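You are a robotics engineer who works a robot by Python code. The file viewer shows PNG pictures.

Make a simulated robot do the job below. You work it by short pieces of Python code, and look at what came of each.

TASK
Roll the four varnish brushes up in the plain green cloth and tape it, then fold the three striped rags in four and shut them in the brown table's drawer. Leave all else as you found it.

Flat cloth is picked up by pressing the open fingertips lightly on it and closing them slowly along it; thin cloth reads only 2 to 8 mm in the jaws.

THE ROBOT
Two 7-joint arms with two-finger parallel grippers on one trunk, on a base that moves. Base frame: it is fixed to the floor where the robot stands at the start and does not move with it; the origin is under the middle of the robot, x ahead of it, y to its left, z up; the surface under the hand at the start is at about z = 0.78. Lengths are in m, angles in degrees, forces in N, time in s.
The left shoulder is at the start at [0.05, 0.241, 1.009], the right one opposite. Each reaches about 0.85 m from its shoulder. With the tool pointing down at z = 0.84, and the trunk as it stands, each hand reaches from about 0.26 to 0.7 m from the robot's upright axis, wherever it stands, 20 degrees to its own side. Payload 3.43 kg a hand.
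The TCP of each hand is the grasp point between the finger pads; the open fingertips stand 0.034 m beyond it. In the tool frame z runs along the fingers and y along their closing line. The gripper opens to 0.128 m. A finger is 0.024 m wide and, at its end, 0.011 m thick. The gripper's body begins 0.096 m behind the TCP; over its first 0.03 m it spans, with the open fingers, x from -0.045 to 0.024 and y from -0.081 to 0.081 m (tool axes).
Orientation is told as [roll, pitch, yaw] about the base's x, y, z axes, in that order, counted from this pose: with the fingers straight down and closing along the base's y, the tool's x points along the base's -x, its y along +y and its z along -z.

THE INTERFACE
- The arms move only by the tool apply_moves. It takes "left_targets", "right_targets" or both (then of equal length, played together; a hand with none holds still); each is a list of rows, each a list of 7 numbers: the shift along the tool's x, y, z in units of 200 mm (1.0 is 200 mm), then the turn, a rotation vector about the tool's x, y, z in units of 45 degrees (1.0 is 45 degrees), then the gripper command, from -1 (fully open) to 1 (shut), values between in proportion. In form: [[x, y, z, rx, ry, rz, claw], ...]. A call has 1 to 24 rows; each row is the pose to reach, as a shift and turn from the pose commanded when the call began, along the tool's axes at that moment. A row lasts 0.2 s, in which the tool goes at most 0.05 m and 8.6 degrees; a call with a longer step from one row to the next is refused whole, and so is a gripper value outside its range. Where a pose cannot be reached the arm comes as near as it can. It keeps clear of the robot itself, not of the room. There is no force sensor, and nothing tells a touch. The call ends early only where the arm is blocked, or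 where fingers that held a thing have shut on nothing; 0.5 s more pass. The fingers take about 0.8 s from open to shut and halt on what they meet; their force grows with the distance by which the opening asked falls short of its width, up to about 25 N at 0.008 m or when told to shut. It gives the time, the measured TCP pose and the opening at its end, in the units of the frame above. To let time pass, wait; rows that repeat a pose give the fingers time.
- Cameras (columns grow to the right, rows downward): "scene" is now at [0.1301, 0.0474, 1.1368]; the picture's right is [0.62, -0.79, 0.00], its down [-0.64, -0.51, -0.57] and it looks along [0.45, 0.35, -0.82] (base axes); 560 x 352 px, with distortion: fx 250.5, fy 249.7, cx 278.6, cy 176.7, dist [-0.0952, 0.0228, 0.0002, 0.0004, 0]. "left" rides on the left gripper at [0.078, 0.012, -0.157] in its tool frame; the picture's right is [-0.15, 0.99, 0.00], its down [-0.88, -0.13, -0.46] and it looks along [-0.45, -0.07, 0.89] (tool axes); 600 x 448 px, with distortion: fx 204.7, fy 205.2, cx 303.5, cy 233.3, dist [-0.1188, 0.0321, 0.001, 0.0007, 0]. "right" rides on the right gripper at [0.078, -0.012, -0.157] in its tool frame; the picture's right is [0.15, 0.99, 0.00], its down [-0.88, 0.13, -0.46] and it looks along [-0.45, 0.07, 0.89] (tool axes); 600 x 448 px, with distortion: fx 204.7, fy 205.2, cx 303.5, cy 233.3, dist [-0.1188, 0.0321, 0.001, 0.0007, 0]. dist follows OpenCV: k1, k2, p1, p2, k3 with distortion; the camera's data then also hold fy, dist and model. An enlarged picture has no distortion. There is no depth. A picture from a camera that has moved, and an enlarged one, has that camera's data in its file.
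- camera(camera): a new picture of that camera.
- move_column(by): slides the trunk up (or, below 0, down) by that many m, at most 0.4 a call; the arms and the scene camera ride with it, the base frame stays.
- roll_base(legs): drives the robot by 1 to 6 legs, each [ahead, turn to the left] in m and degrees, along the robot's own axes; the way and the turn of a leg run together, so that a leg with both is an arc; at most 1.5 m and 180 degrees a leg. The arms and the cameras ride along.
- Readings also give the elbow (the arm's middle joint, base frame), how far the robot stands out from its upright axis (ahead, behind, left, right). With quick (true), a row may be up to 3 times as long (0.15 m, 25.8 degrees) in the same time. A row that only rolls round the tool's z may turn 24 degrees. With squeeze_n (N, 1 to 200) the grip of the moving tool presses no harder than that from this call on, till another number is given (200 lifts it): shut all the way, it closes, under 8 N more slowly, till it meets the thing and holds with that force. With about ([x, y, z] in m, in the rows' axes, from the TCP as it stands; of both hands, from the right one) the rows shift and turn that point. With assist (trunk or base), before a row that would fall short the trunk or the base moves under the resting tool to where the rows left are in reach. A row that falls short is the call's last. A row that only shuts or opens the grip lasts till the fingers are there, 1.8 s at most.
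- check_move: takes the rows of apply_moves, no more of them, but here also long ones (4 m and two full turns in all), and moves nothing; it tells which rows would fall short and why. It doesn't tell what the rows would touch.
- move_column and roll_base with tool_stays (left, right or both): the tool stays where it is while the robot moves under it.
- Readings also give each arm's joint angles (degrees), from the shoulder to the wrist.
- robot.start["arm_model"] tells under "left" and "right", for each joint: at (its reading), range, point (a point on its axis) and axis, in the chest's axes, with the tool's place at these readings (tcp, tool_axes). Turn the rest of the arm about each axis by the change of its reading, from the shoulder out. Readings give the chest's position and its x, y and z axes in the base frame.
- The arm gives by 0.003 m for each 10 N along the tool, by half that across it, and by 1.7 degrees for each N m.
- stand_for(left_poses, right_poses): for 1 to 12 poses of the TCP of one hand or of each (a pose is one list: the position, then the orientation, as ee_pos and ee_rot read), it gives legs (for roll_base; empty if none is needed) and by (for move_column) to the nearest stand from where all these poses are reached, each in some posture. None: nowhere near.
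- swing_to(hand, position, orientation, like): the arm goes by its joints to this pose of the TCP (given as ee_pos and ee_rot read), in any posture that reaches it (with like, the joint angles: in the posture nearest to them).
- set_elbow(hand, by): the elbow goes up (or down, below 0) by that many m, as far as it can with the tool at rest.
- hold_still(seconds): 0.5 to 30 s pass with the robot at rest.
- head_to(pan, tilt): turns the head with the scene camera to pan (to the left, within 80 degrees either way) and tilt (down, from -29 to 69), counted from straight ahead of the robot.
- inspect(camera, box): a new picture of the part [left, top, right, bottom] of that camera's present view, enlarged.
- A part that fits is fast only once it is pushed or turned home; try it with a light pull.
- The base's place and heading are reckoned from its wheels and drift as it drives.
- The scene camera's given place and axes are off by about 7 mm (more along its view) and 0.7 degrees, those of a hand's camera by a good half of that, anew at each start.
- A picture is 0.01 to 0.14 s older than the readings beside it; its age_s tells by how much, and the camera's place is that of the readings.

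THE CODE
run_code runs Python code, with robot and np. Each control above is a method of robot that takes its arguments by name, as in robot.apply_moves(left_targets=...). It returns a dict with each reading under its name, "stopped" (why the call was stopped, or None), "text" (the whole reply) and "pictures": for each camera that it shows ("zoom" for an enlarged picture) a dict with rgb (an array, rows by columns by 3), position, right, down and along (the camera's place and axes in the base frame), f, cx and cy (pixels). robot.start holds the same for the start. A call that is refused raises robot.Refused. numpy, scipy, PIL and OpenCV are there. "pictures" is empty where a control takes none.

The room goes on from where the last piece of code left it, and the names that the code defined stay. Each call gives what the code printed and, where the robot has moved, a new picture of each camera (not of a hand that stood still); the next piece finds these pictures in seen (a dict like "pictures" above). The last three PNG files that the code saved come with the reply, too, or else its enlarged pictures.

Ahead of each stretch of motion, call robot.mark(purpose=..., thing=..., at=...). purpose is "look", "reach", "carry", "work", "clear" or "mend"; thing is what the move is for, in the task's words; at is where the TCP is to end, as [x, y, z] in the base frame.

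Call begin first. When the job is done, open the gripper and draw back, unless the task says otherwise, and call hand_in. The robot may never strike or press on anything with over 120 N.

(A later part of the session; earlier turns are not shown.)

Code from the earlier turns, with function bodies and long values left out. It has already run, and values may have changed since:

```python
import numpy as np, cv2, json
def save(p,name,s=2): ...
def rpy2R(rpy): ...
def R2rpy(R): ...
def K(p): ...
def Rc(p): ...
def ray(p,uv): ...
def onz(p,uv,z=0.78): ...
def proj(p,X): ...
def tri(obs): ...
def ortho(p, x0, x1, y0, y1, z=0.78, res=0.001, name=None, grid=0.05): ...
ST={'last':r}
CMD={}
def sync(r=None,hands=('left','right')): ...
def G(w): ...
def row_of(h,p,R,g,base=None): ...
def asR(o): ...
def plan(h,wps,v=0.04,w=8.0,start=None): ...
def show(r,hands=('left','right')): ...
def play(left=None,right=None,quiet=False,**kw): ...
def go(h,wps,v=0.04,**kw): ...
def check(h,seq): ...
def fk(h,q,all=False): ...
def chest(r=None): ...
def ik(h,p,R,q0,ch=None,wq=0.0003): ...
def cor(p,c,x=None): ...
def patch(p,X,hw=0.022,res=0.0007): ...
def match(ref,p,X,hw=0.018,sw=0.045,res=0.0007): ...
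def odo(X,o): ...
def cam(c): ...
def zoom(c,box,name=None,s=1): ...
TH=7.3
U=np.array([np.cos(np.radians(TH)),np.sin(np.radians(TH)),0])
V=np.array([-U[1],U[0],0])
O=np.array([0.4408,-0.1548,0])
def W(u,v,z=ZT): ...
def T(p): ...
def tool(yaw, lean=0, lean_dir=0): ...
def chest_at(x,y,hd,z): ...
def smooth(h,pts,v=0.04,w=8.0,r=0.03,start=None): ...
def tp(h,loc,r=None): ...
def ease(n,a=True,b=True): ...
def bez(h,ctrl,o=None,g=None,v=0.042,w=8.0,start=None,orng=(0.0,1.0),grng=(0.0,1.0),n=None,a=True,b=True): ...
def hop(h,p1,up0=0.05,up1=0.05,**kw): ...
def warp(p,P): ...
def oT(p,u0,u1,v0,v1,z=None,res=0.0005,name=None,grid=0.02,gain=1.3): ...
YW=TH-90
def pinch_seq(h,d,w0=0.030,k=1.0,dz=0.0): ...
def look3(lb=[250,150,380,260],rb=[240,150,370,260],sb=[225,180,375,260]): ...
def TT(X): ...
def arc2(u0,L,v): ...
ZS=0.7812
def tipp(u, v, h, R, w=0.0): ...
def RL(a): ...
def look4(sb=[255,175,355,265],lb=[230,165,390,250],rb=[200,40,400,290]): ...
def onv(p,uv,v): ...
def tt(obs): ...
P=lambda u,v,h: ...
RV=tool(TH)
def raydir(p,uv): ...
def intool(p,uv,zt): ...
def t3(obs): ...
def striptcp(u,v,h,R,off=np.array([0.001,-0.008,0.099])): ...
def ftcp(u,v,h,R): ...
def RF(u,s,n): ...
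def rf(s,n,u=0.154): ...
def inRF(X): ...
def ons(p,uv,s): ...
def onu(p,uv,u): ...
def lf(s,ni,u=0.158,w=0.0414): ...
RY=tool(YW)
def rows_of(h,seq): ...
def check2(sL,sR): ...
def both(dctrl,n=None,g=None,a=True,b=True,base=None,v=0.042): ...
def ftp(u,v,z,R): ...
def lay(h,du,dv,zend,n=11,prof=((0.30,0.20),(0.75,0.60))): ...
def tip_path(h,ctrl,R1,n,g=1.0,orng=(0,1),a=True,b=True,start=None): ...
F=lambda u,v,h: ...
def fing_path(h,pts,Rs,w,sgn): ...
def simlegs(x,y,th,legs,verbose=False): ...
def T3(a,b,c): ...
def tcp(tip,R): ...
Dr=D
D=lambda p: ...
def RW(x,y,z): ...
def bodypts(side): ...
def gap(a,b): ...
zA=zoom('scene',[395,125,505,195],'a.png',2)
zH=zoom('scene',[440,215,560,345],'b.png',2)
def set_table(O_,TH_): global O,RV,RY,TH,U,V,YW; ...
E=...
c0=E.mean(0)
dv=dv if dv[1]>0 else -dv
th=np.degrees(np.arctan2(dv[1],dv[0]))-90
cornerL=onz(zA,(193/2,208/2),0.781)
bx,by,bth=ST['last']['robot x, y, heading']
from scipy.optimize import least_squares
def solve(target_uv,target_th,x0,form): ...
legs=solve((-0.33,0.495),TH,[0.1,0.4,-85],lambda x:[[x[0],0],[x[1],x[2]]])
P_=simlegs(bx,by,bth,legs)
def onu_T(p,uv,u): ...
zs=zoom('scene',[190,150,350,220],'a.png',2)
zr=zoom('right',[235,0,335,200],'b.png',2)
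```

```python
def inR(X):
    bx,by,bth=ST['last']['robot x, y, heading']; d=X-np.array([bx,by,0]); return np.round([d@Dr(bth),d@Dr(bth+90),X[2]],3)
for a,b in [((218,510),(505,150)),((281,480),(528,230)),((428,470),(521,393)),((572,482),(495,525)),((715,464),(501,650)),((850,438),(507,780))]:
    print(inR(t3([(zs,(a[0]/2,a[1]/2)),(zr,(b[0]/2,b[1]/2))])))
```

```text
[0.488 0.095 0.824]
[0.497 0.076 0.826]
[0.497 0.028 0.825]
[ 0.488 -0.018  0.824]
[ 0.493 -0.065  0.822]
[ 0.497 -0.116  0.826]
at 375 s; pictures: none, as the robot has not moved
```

```python
legs=solve((-0.335,0.48),TH,[0.1,0.4,-85],lambda x:[[x[0],0],[x[1],x[2]]]); legs=[[float(a),float(b)] for a,b in legs]; print(legs)
robot.mark(purpose='carry',thing='brown striped rag',at=[float(x) for x in W(0.25,0.565,0.83)])
r=robot.roll_base(legs=legs); ST['last']=r; sync(r)
CMD['left'][2]=1.0; CMD['right'][2]=1.0
print(r['stopped'],r.get('cut short'),r['robot x, y, heading'],r['left_opening'],r['right_opening'])
s5=cam('scene'); save(s5,'a.png',2)
oT(s5,-0.1,0.5,-0.05,0.95,z=0.781,res=0.0008,name='c.png',grid=0.05)
```

```text
[[0.1283086418847813, 0.0], [0.2978469221491438, -85.49999999999993]]
None leg 2 [-0.1141, 0.268, 20.6] 0.0023 0.0025
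at 381 s; pictures: scene, right, left, a.png, c.png
```

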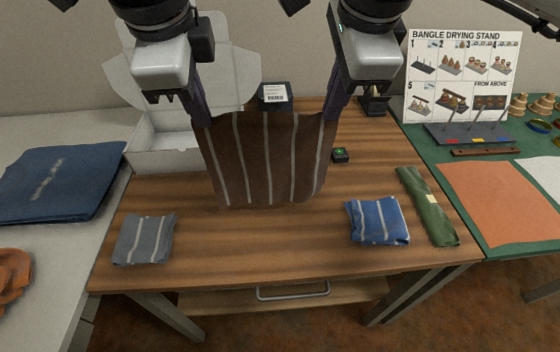

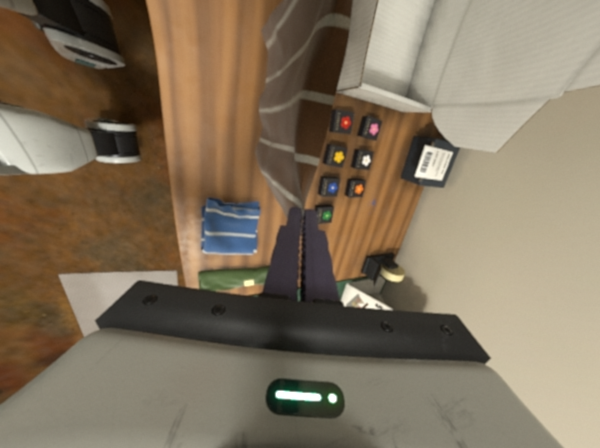

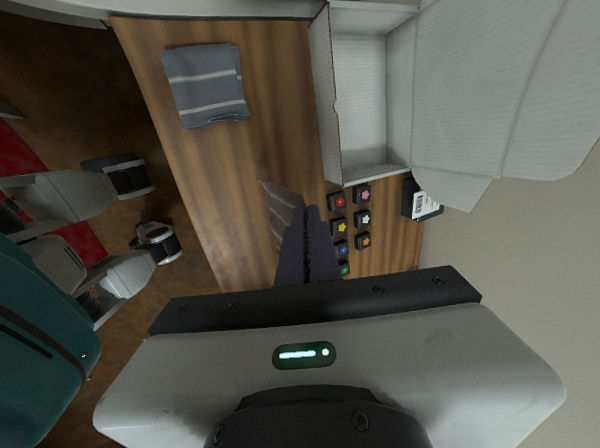

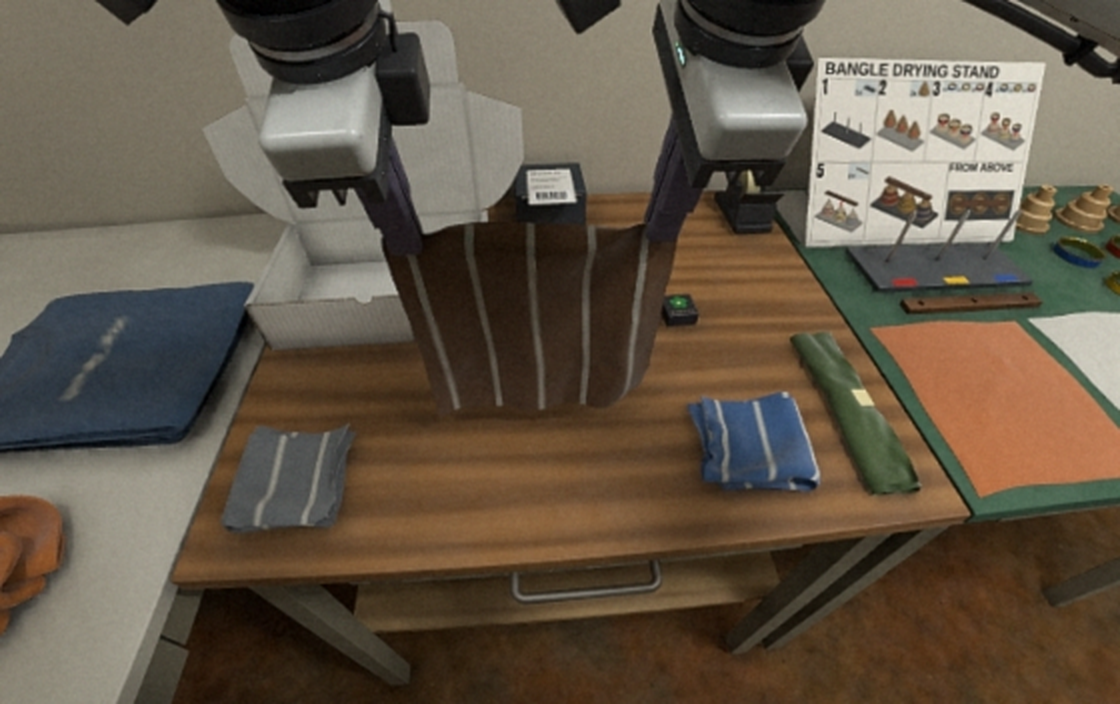

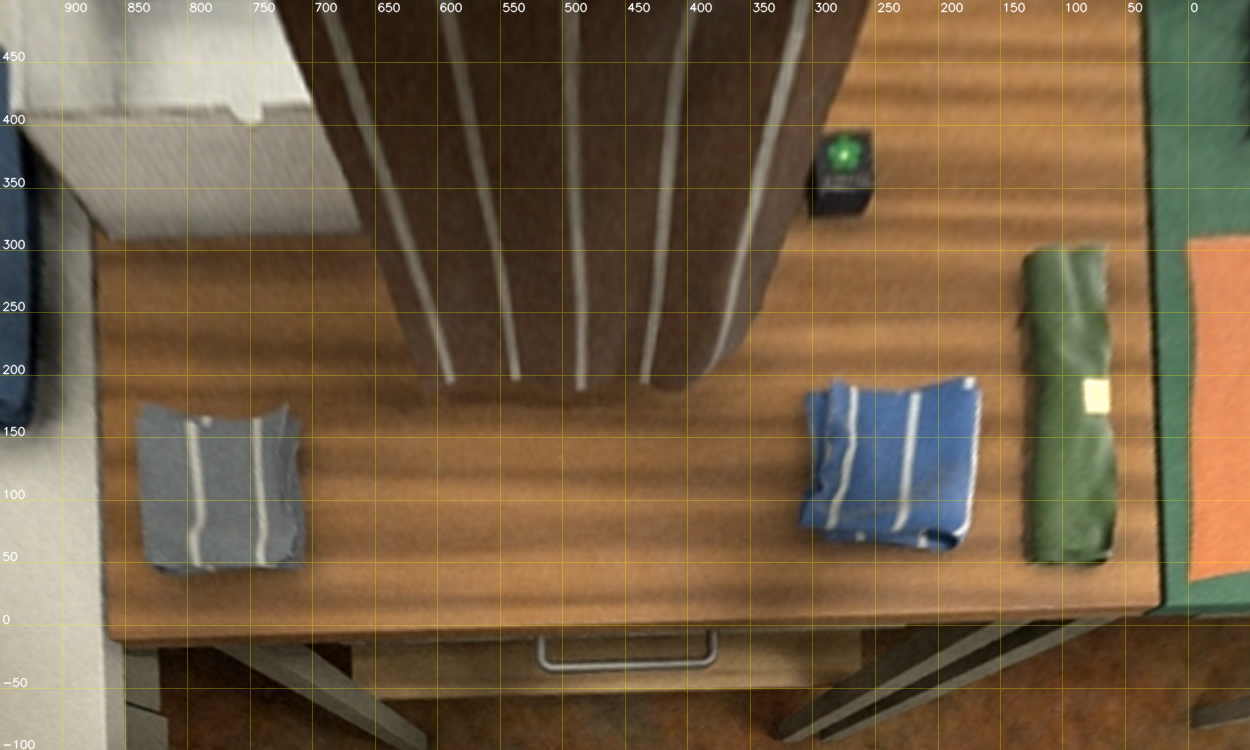

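```python
za=zoom('scene',[70,265,130,305],'a.png',2); zb=zoom('scene',[455,240,510,275],'b.png',2)
```

```text
at 382 s; pictures: a.png, b.png
```

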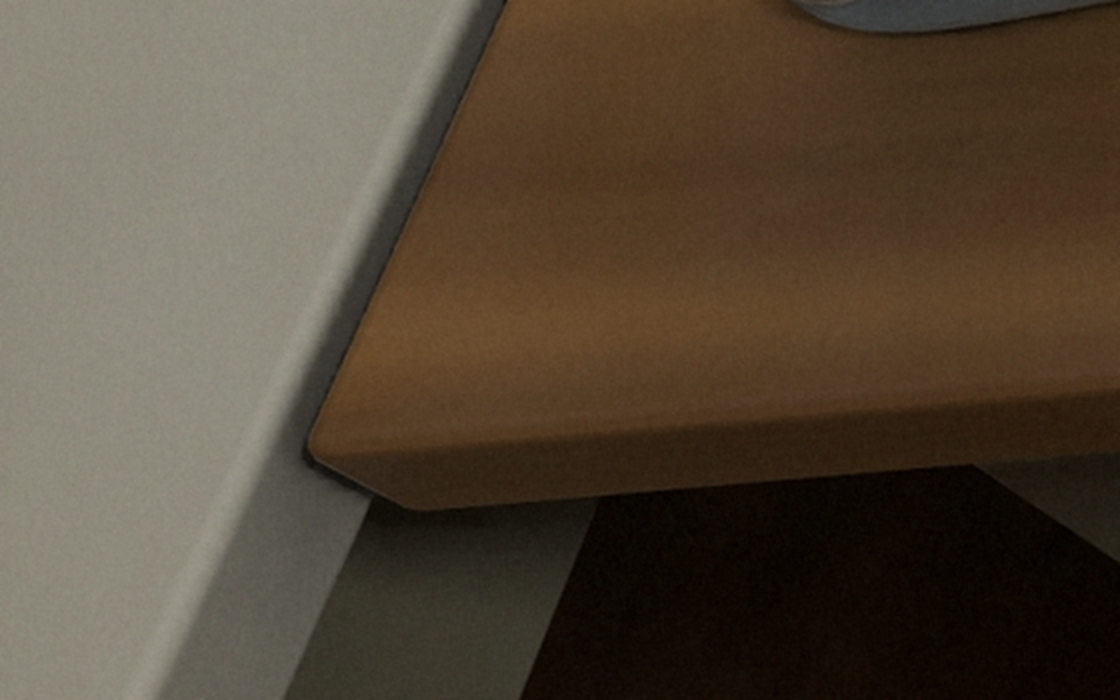

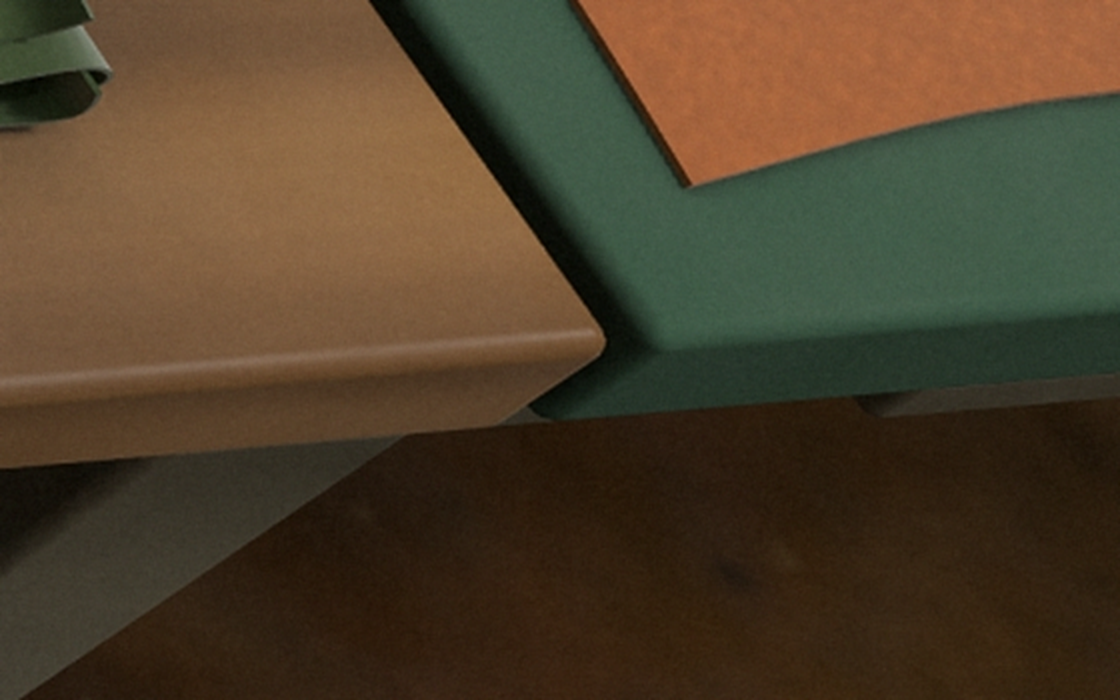

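```python
cLft=onz(za,(153,224.5),0.781); cRgt=onz(zb,(304,170.5),0.781)
d_=cLft-cRgt; print(np.linalg.norm(d_),np.degrees(np.arctan2(d_[1],d_[0]))-90)
set_table(cRgt,np.degrees(np.arctan2(d_[1],d_[0]))-90)
bx,by,bth=ST['last']['robot x, y, heading']; print('base',T(np.array([bx,by,0])),bth-TH)
tipof=lambda h: CMD[h][0]+0.034*CMD[h][1][:,2]
print(TT(tipof('left')),TT(tipof('right')))
vc=0.482; hs=0.1055
RY20=tool(YW,18,TH)
def two_tip(ctrl,R1,n,**kw):
    return (tip_path('left',[F(u,vc+hs,h) for u,h in ctrl],R1,n,**kw),tip_path('right',[F(u,vc-hs,h) for u,h in ctrl],R1,n,**kw))
a1,b1=two_tip([(0.235,0.262),(0.225,0.238)],RY20,5)
st={'left':list(a1[-1]),'right':list(b1[-1])}
ctrl=[(0.17,0.20),(0.10,0.14),(0.052,0.108)]
a2=tip_path('left',[F(u,vc+hs,h) for u,h in ctrl],RY20,11,start=st['left']); b2=tip_path('right',[F(u,vc-hs,h) for u,h in ctrl],RY20,11,start=st['right'])
sL,sR=a1+a2,b1+b2
check2(sL,sR)
print([tuple(np.round(TT(s_[0]+0.034*s_[1][:,2])[[0,2]])) for s_ in sL])
```

```text
0.8397943921341242 20.3569862873794
base [-0.3347  0.4764  0.    ] 0.243013712620602
[165.2 560.2 264.3] [165.6 354.7 264.1]
every row is in reach
[(np.float64(176.0), np.float64(264.0)), (np.float64(194.0), np.float64(262.0)), (np.float64(214.0), np.float64(257.0)), (np.float64(226.0), np.float64(247.0)), (np.float64(225.0), np.float64(238.0)), (np.float64(216.0), np.float64(232.0)), (np.float64(200.0), np.float64(220.0)), (np.float64(182.0), np.float64(206.0)), (np.float64(164.0), np.float64(192.0)), (np.float64(146.0), np.float64(178.0)), (np.float64(128.0), np.float64(164.0)), (np.float64(110.0), np.float64(150.0)), (np.float64(92.0), np.float64(137.0)), (np.float64(74.0), np.float64(123.0)), (np.float64(60.0), np.float64(113.0)), (np.float64(52.0), np.float64(108.0))]
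at 382 s; pictures: scene
```

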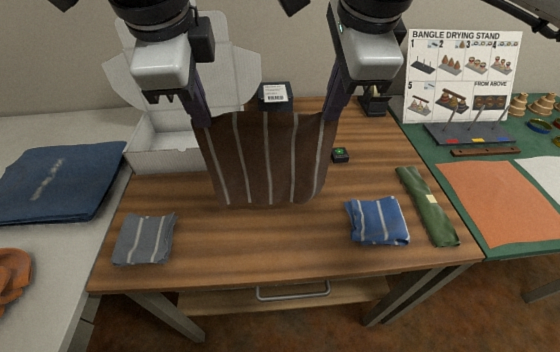

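```python
robot.mark(purpose='work',thing='brown striped rag',at=[float(x) for x in sL[-1][0]])
r=play(left=sL,right=sR)
cr=cam('right'); cl=cam('left')
zs=zoom('scene',[170,130,390,300],'a.png',2)
oT(cr,0.0,0.28,0.30,0.66,z=ZS,name='b.png'); oT(cl,0.0,0.28,0.42,0.72,z=ZS,name='c.png')
```

```text
t=385.5 stopped=None
 left pos [0.1998, 0.5031, 0.9215] rot [18.0, 0.0, -69.7] open 0.0023 joints [101.5, 37.1, -98.3, 132.2, 77.8, -84.4, 5.7] elbow [0.028, 0.758, 1.181]
 right pos [0.2732, 0.3051, 0.9218] rot [17.9, 0.2, -69.6] open 0.0025 joints [89.4, 34.0, -86.3, 130.8, -106.1, 94.7, 5.8] elbow [0.326, 0.004, 1.131]
at 386 s; pictures: scene, right, left, a.png, b.png, c.png
```

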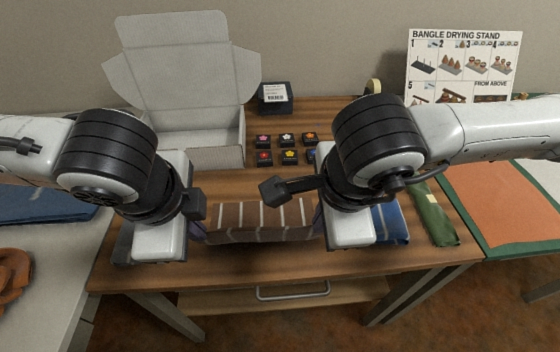

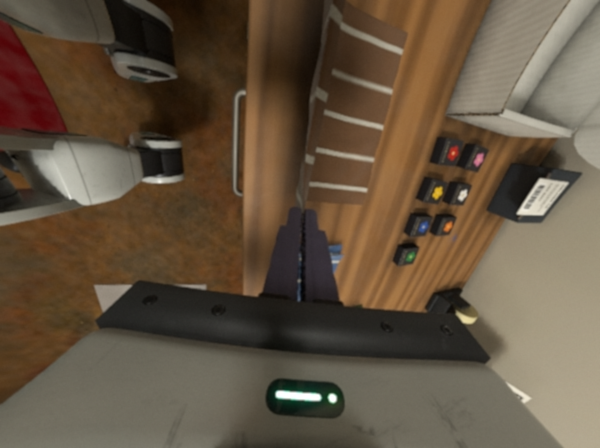

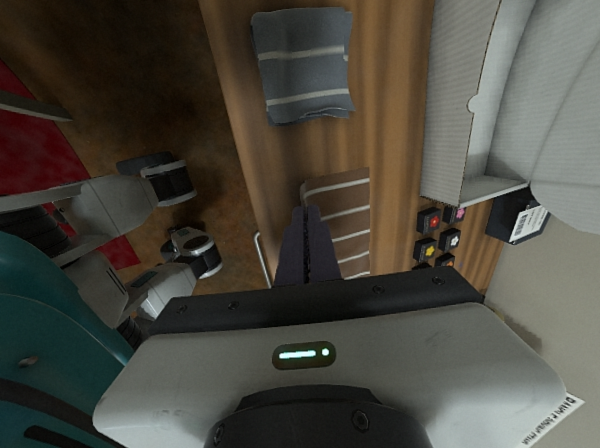

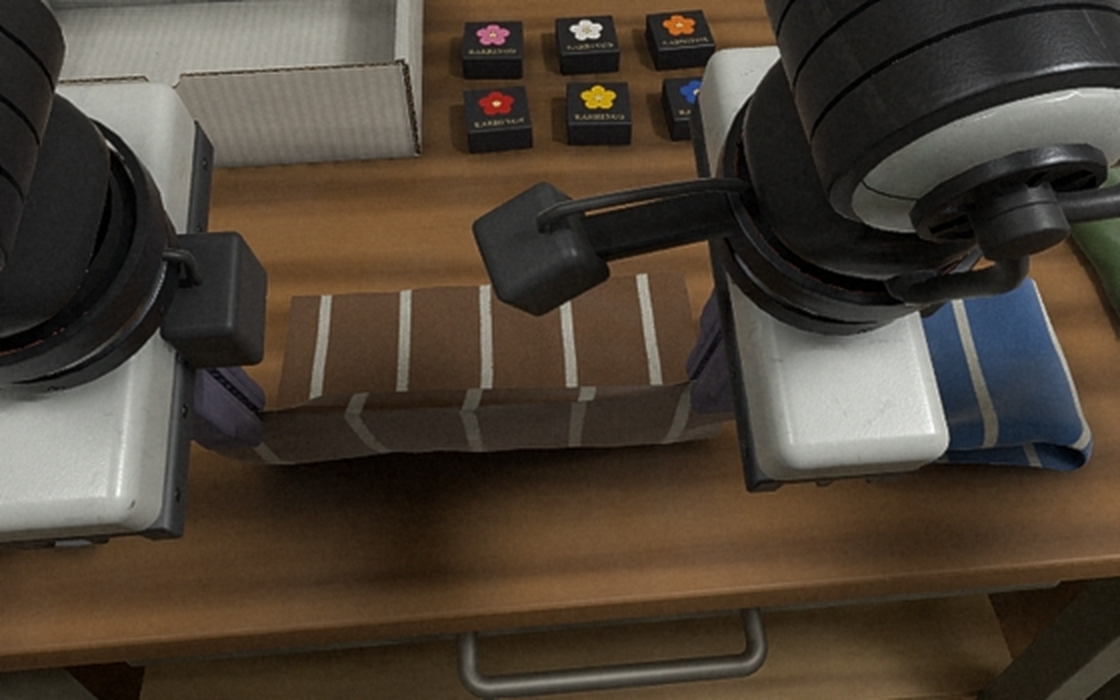

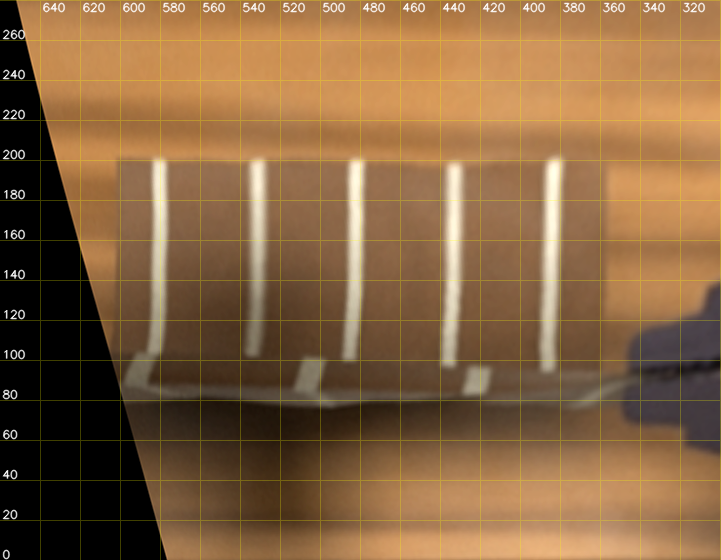

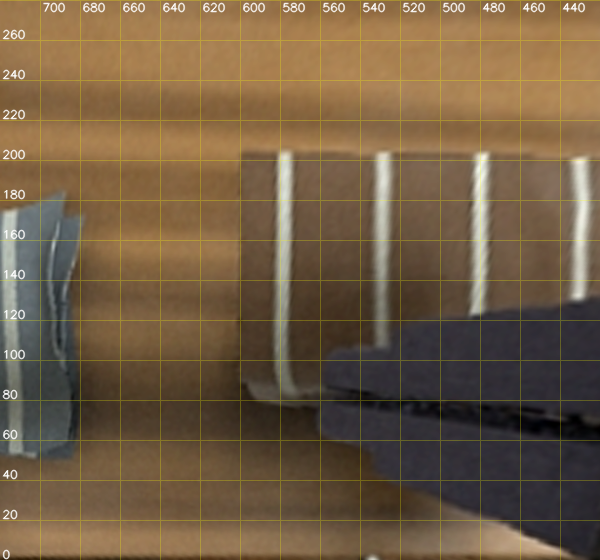

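```python
import inspect as _i
print(CMD)
p=cam('scene')
save(p['rgb'],'s.png') if False else None
```

```text
{'left': [array([0.1999, 0.503 , 0.9215]), array([[-0.3479,  0.8917,  0.2897],
       [ 0.9375,  0.3308,  0.1075],
       [-0.    ,  0.309 , -0.9511]]), 1.0], 'right': [array([0.2733, 0.3052, 0.9215]), array([[-0.3479,  0.8917,  0.2897],
       [ 0.9375,  0.3308,  0.1075],
       [ 0.    ,  0.309 , -0.9511]]), 1.0]}
at 386 s; pictures: none, as the robot has not moved
```

```python
p=cam('scene'); save(p,'s.png',2)
pl=cam('left'); save(pl,'l.png',2)
pr=cam('right'); save(pr,'r.png',2)
```

```text
at 386 s; pictures: s.png, l.png, r.png
```

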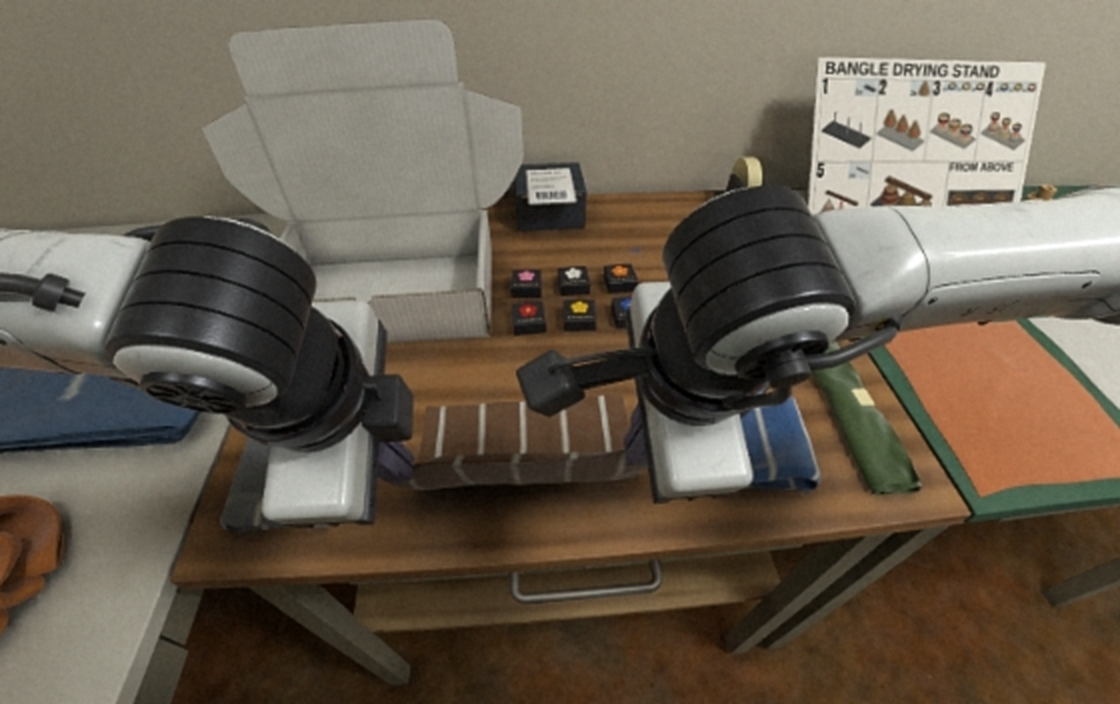

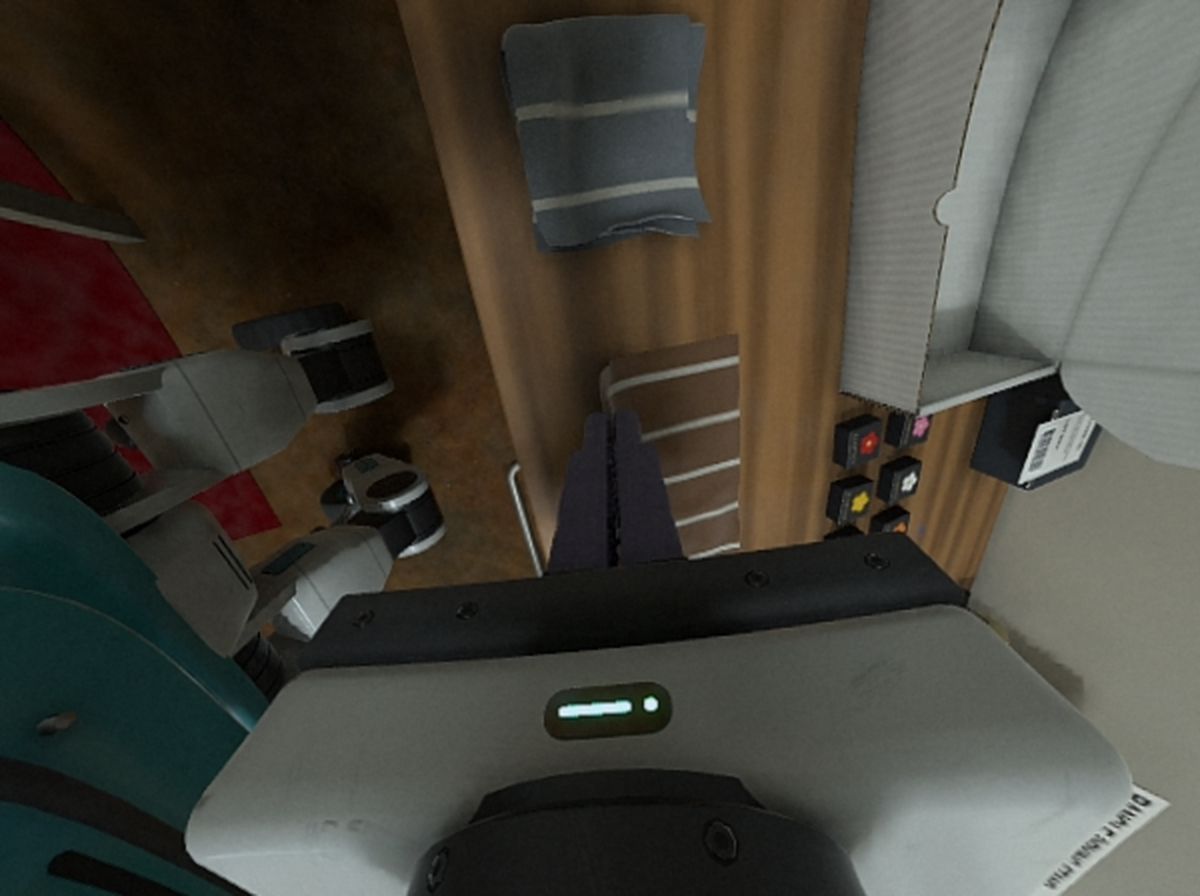

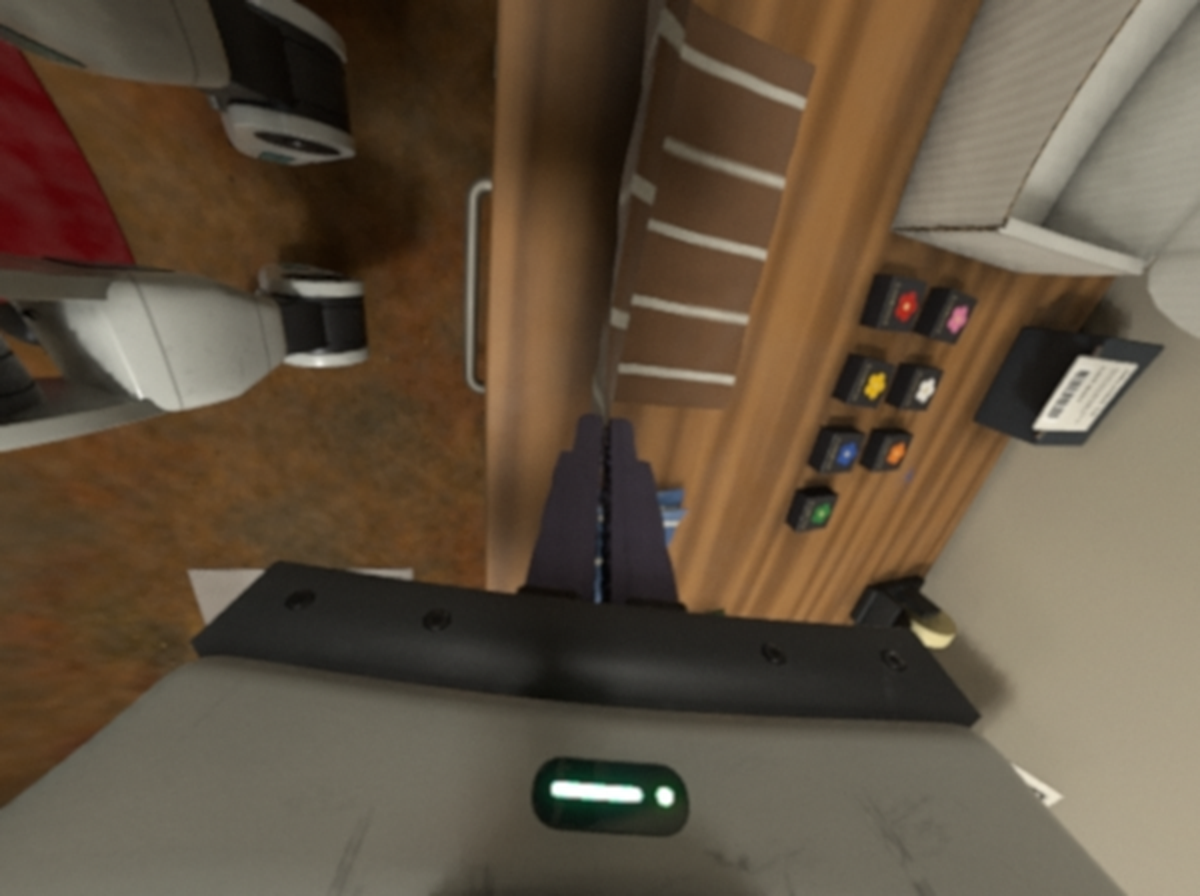

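```python
vc=0.4795
sL,sR=two_tip([(0.11,0.105),(0.170,0.07),(0.176,0.008)],RY,11)
check2(sL,sR)
robot.mark(purpose='work',thing='brown striped rag (first fold)',at=list(sL[-1][0]))
r=play(left=sL,right=sR)
pl=cam('left'); pr=cam('right'); ps=cam('scene')
zoom('left',[200,120,420,300],'zl.png',2); zoom('right',[200,60,420,300],'zr.png',2)
save(ps,'s.png',2)
```

```text
every row is in reach
t=388.6 stopped=None
 left pos [0.3277, 0.547, 0.8244] rot [-0.1, 0.0, -69.6] open 0.0023 joints [87.5, 24.1, -99.7, 82.3, 89.2, -79.1, -31.8] elbow [0.083, 0.712, 1.118]
 right pos [0.4007, 0.3496, 0.8228] rot [-0.1, 0.0, -69.7] open 0.0025 joints [80.5, 23.5, -89.7, 81.9, -98.1, 85.4, -31.0] elbow [0.326, 0.06, 1.086]
at 389 s; pictures: scene, right, left, zl.png, zr.png, s.png
```

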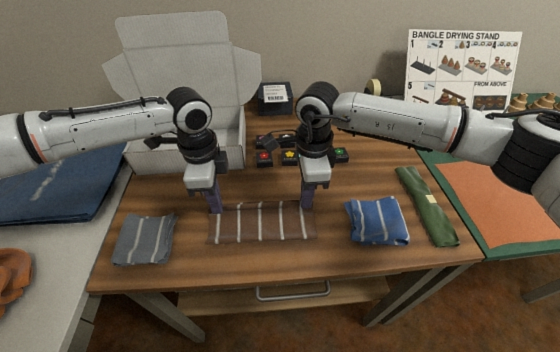

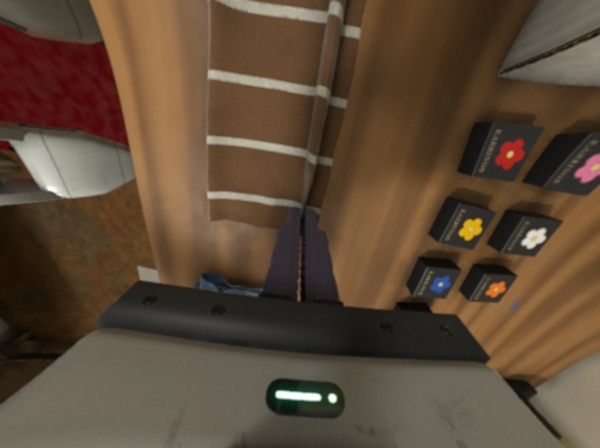

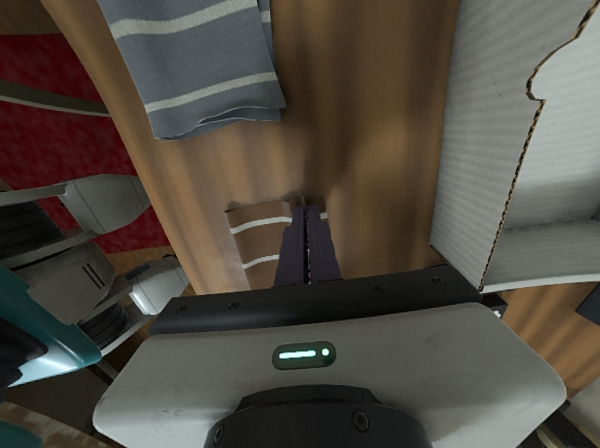

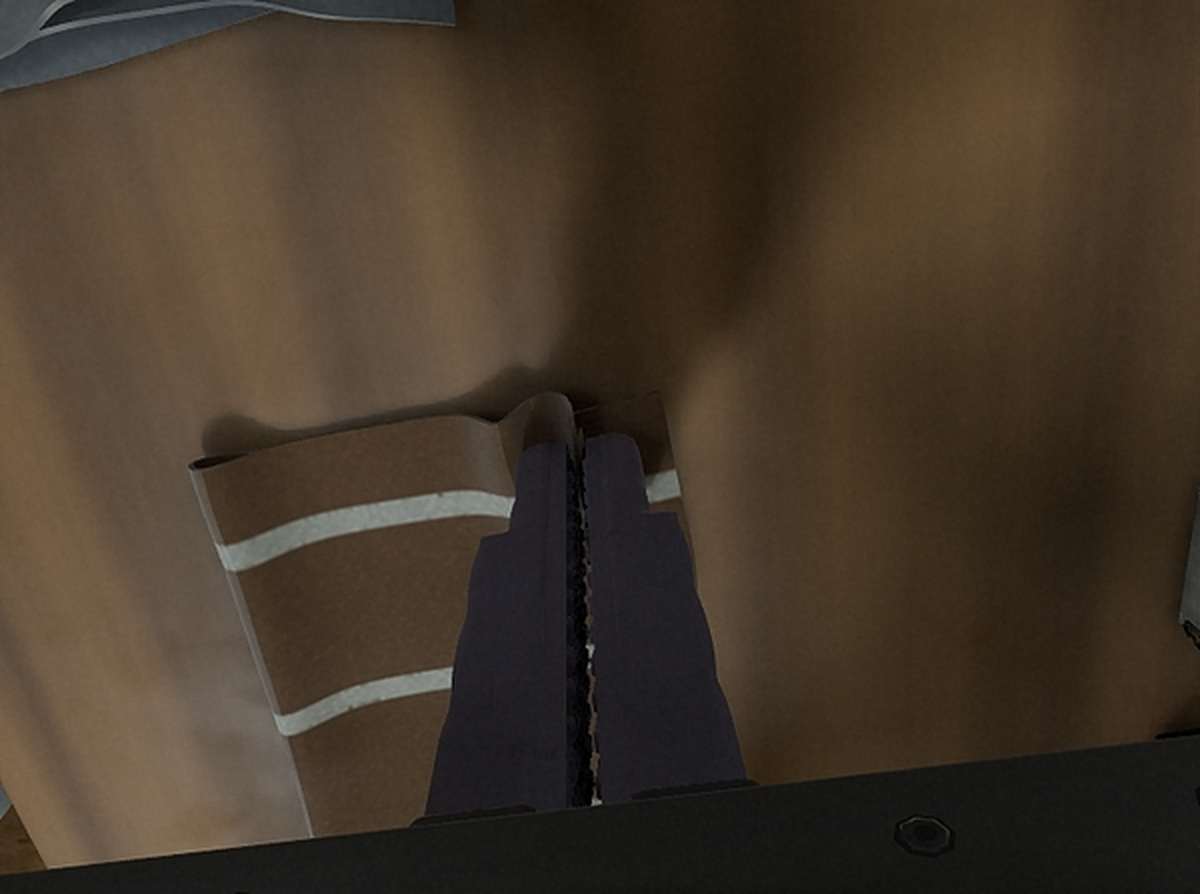

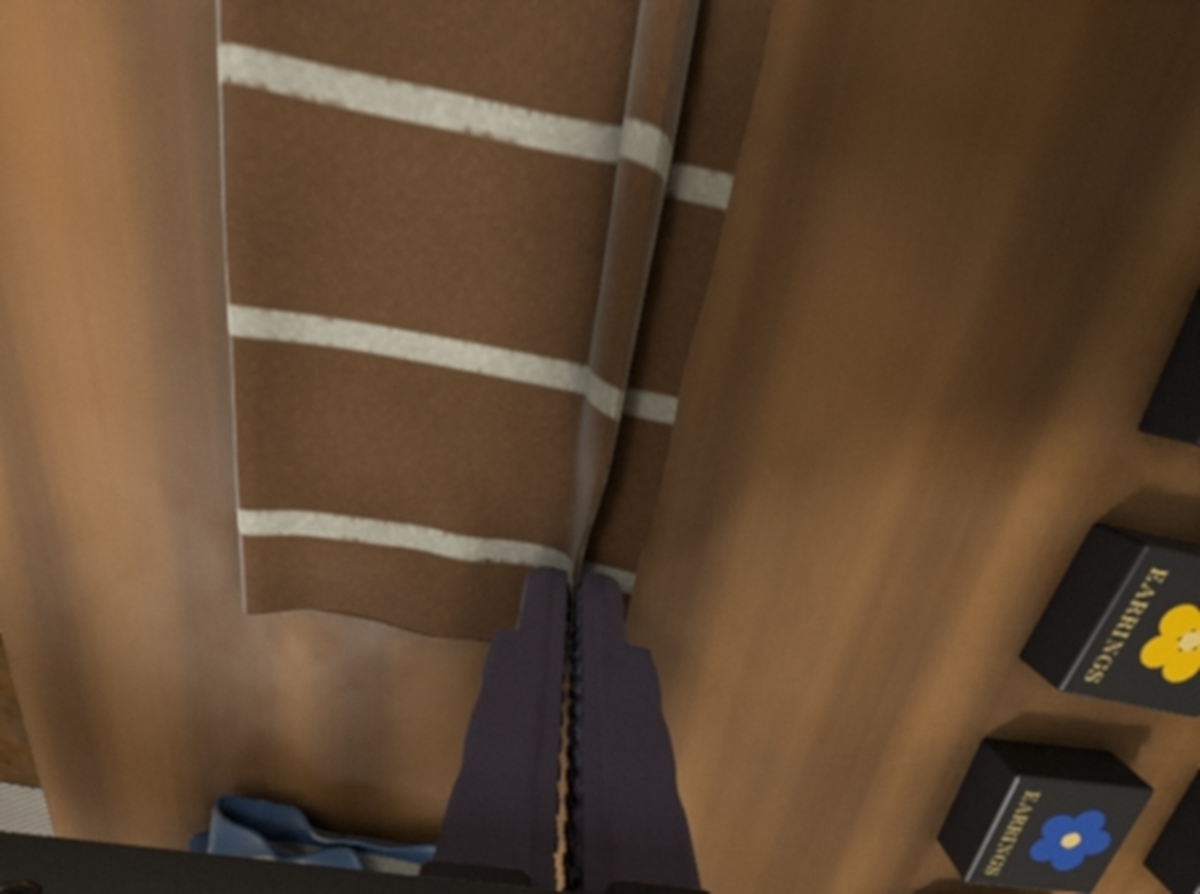

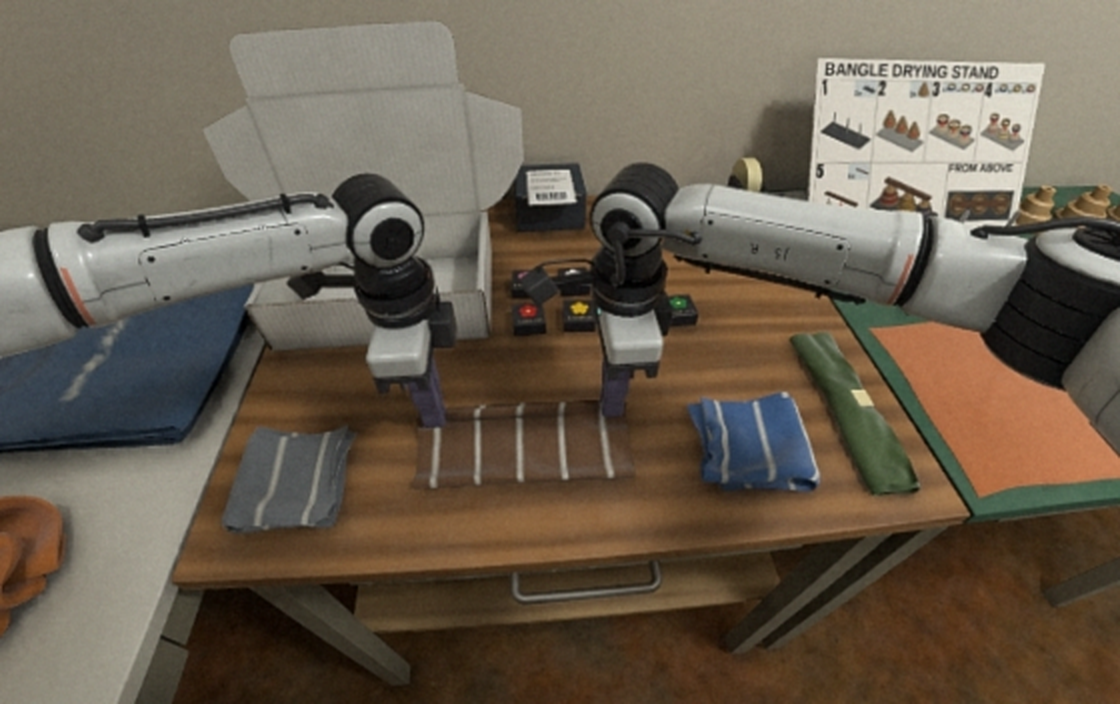

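```python
a=oT(pr,0.04,0.24,0.33,0.63,name='o1.png',res=0.0004)
b=oT(pl,0.04,0.24,0.5,0.66,name='o2.png',res=0.0004)
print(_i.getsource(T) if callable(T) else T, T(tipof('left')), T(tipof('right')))
```

```text
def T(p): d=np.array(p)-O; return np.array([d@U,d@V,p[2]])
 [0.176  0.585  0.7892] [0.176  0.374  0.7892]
at 389 s; pictures: o1.png, o2.png
```

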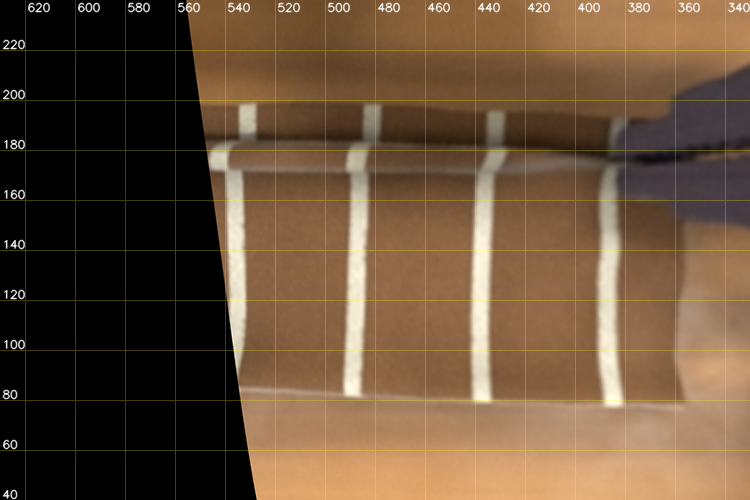

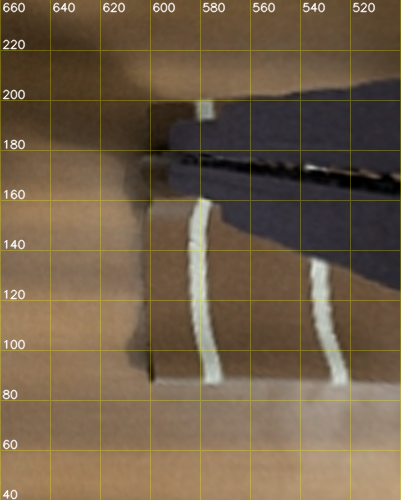

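```python
pL=tcp(F(0.175,0.584,0.0045),RY); pR=tcp(F(0.170,0.374,0.0055),RY)
sL=[(pL,RY,1.0),(pL,RY,G(0.02)),(pL,RY,G(0.036)),(pL,RY,G(0.036))]
sR=[(pR,RY,1.0),(pR,RY,G(0.02)),(pR,RY,G(0.036)),(pR,RY,G(0.036))]
robot.mark(purpose='work',thing='brown striped rag (first fold)',at=[float(x) for x in pL])
r=play(left=sL,right=sR)
pl=cam('left'); pr=cam('right')
zoom('left',[200,120,420,300],'zl.png',2); zoom('right',[200,60,420,300],'zr.png',2)
zoom('scene',[190,170,340,270],'zs.png',2)
```

```text
t=390.2 stopped=None
 left pos [0.3263, 0.5463, 0.8193] rot [-0.1, 0.0, -69.6] open 0.0363 joints [87.0, 24.2, -99.9, 82.5, 88.8, -78.6, -31.5] elbow [0.083, 0.712, 1.115]
 right pos [0.3948, 0.3473, 0.8206] rot [0.0, 0.0, -69.7] open 0.0357 joints [80.2, 24.2, -89.9, 83.7, -98.4, 85.2, -29.8] elbow [0.326, 0.056, 1.085]
at 390 s; pictures: scene, right, left, zl.png, zr.png, zs.png
```

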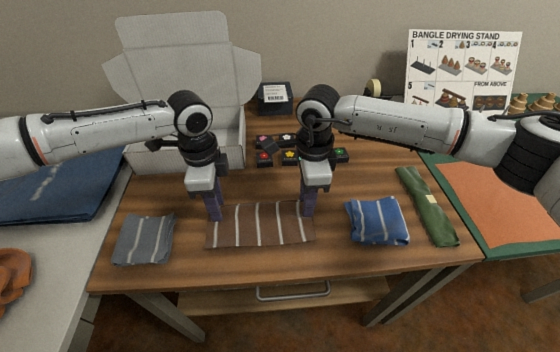

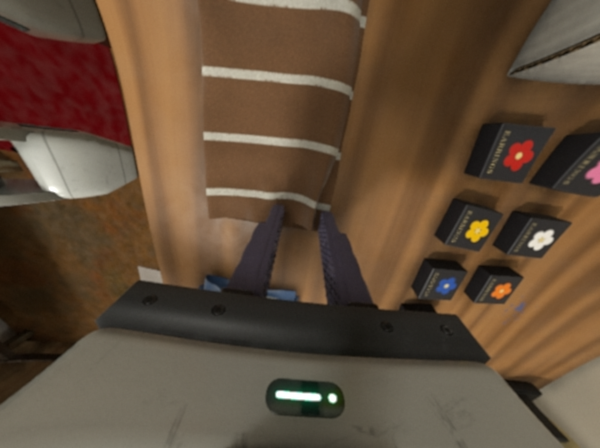

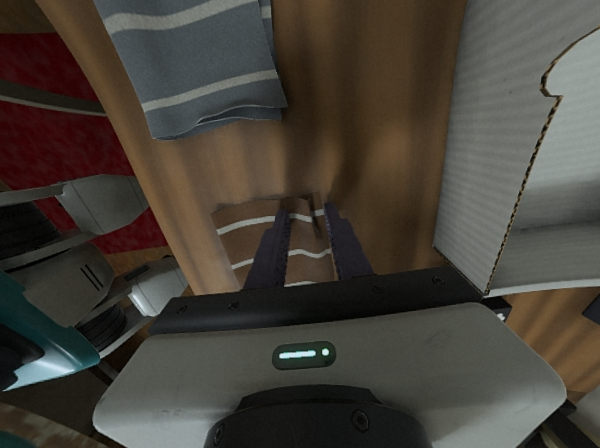

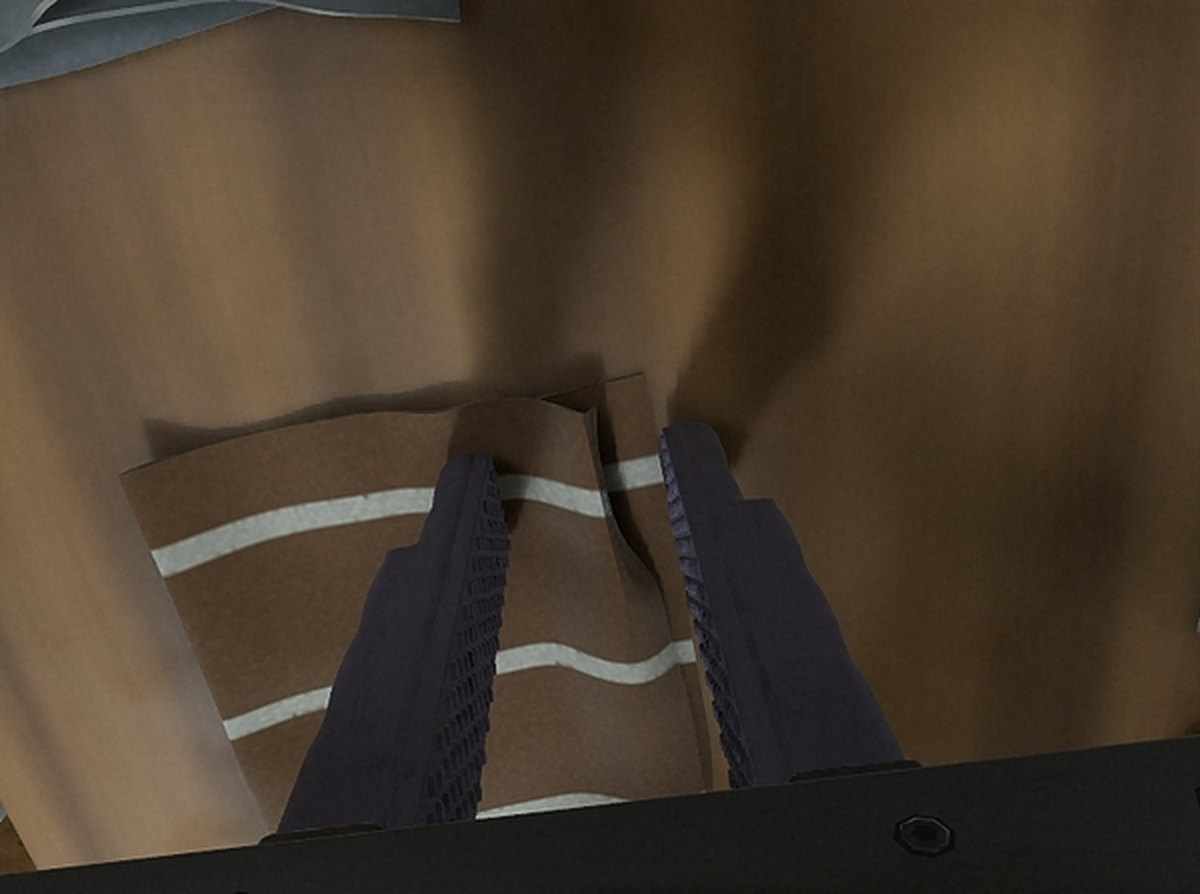

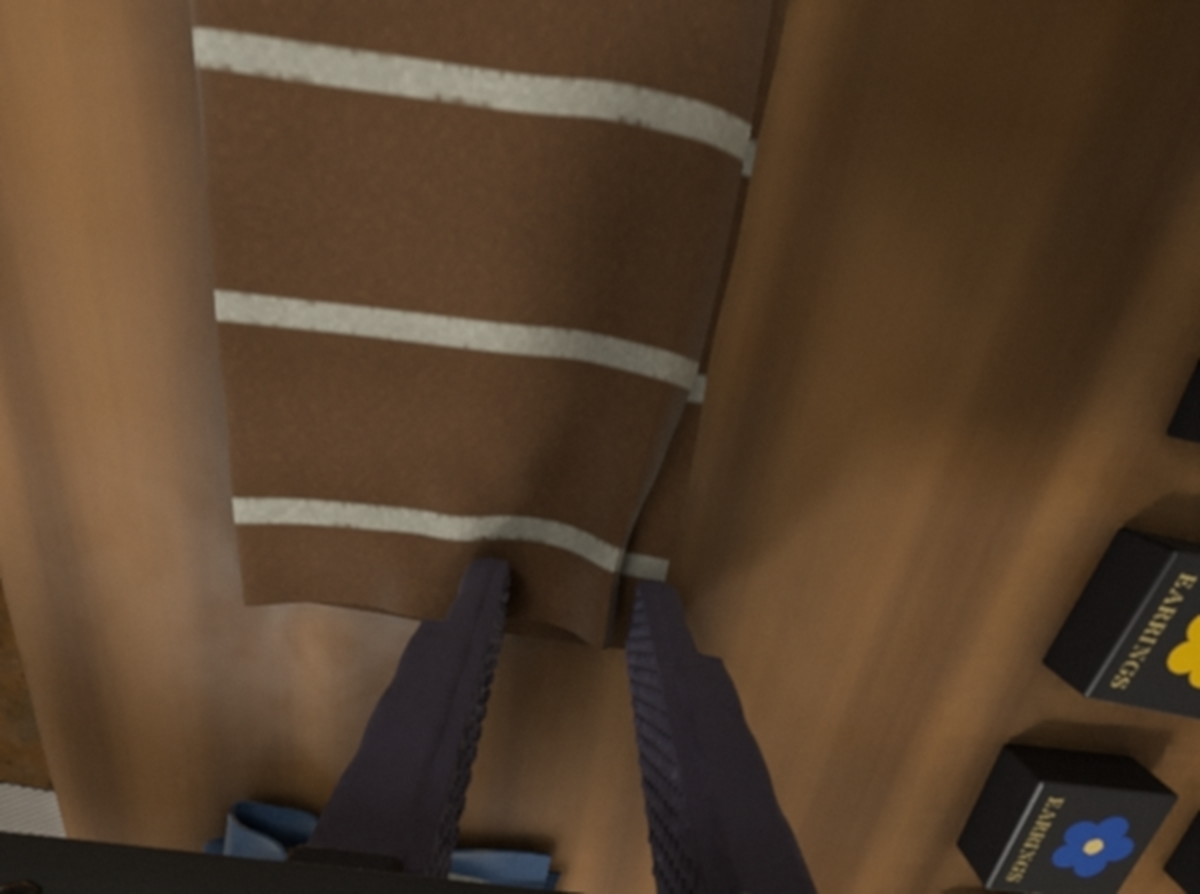

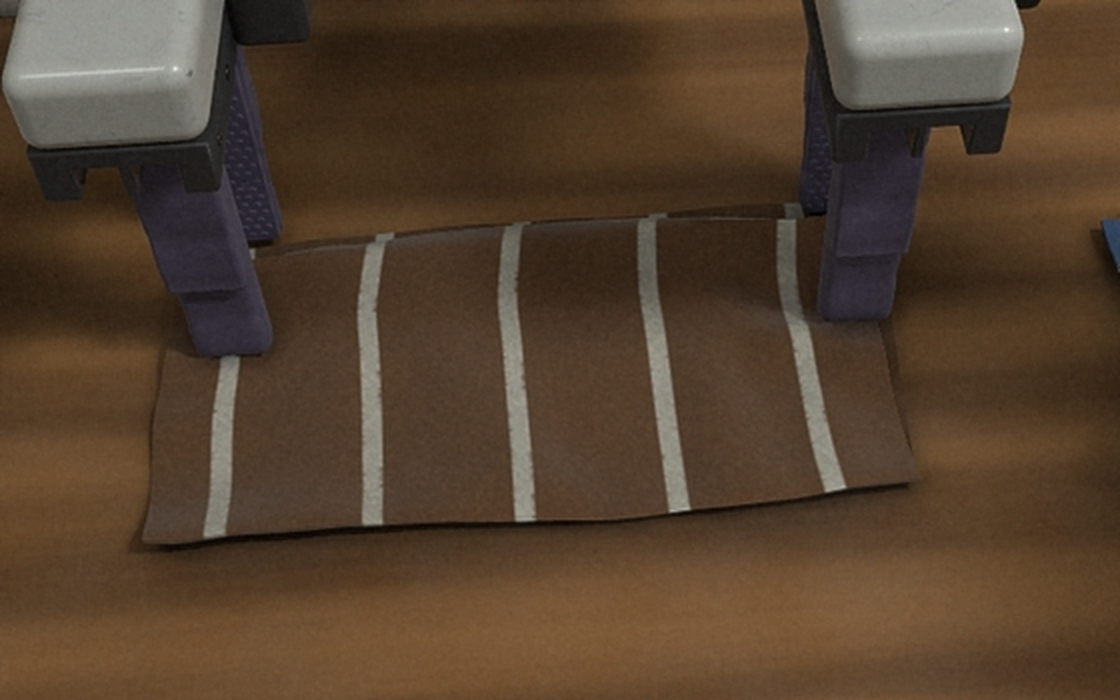

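```python
zl=zoom('left',[190,150,370,290])
a=oT(zl,0.04,0.22,0.52,0.64,z=ZS+0.003,name='o1.png',res=0.00025)
zs=zoom('scene',[190,170,340,270])
b=oT(zs,0.04,0.22,0.33,0.64,z=ZS+0.003,name='o2.png',res=0.0004)
c=oT(pr,0.04,0.22,0.33,0.58,z=ZS+0.003,name='o3.png',res=0.0004)
```

```text
at 390 s; pictures: o1.png, o2.png, o3.png
```

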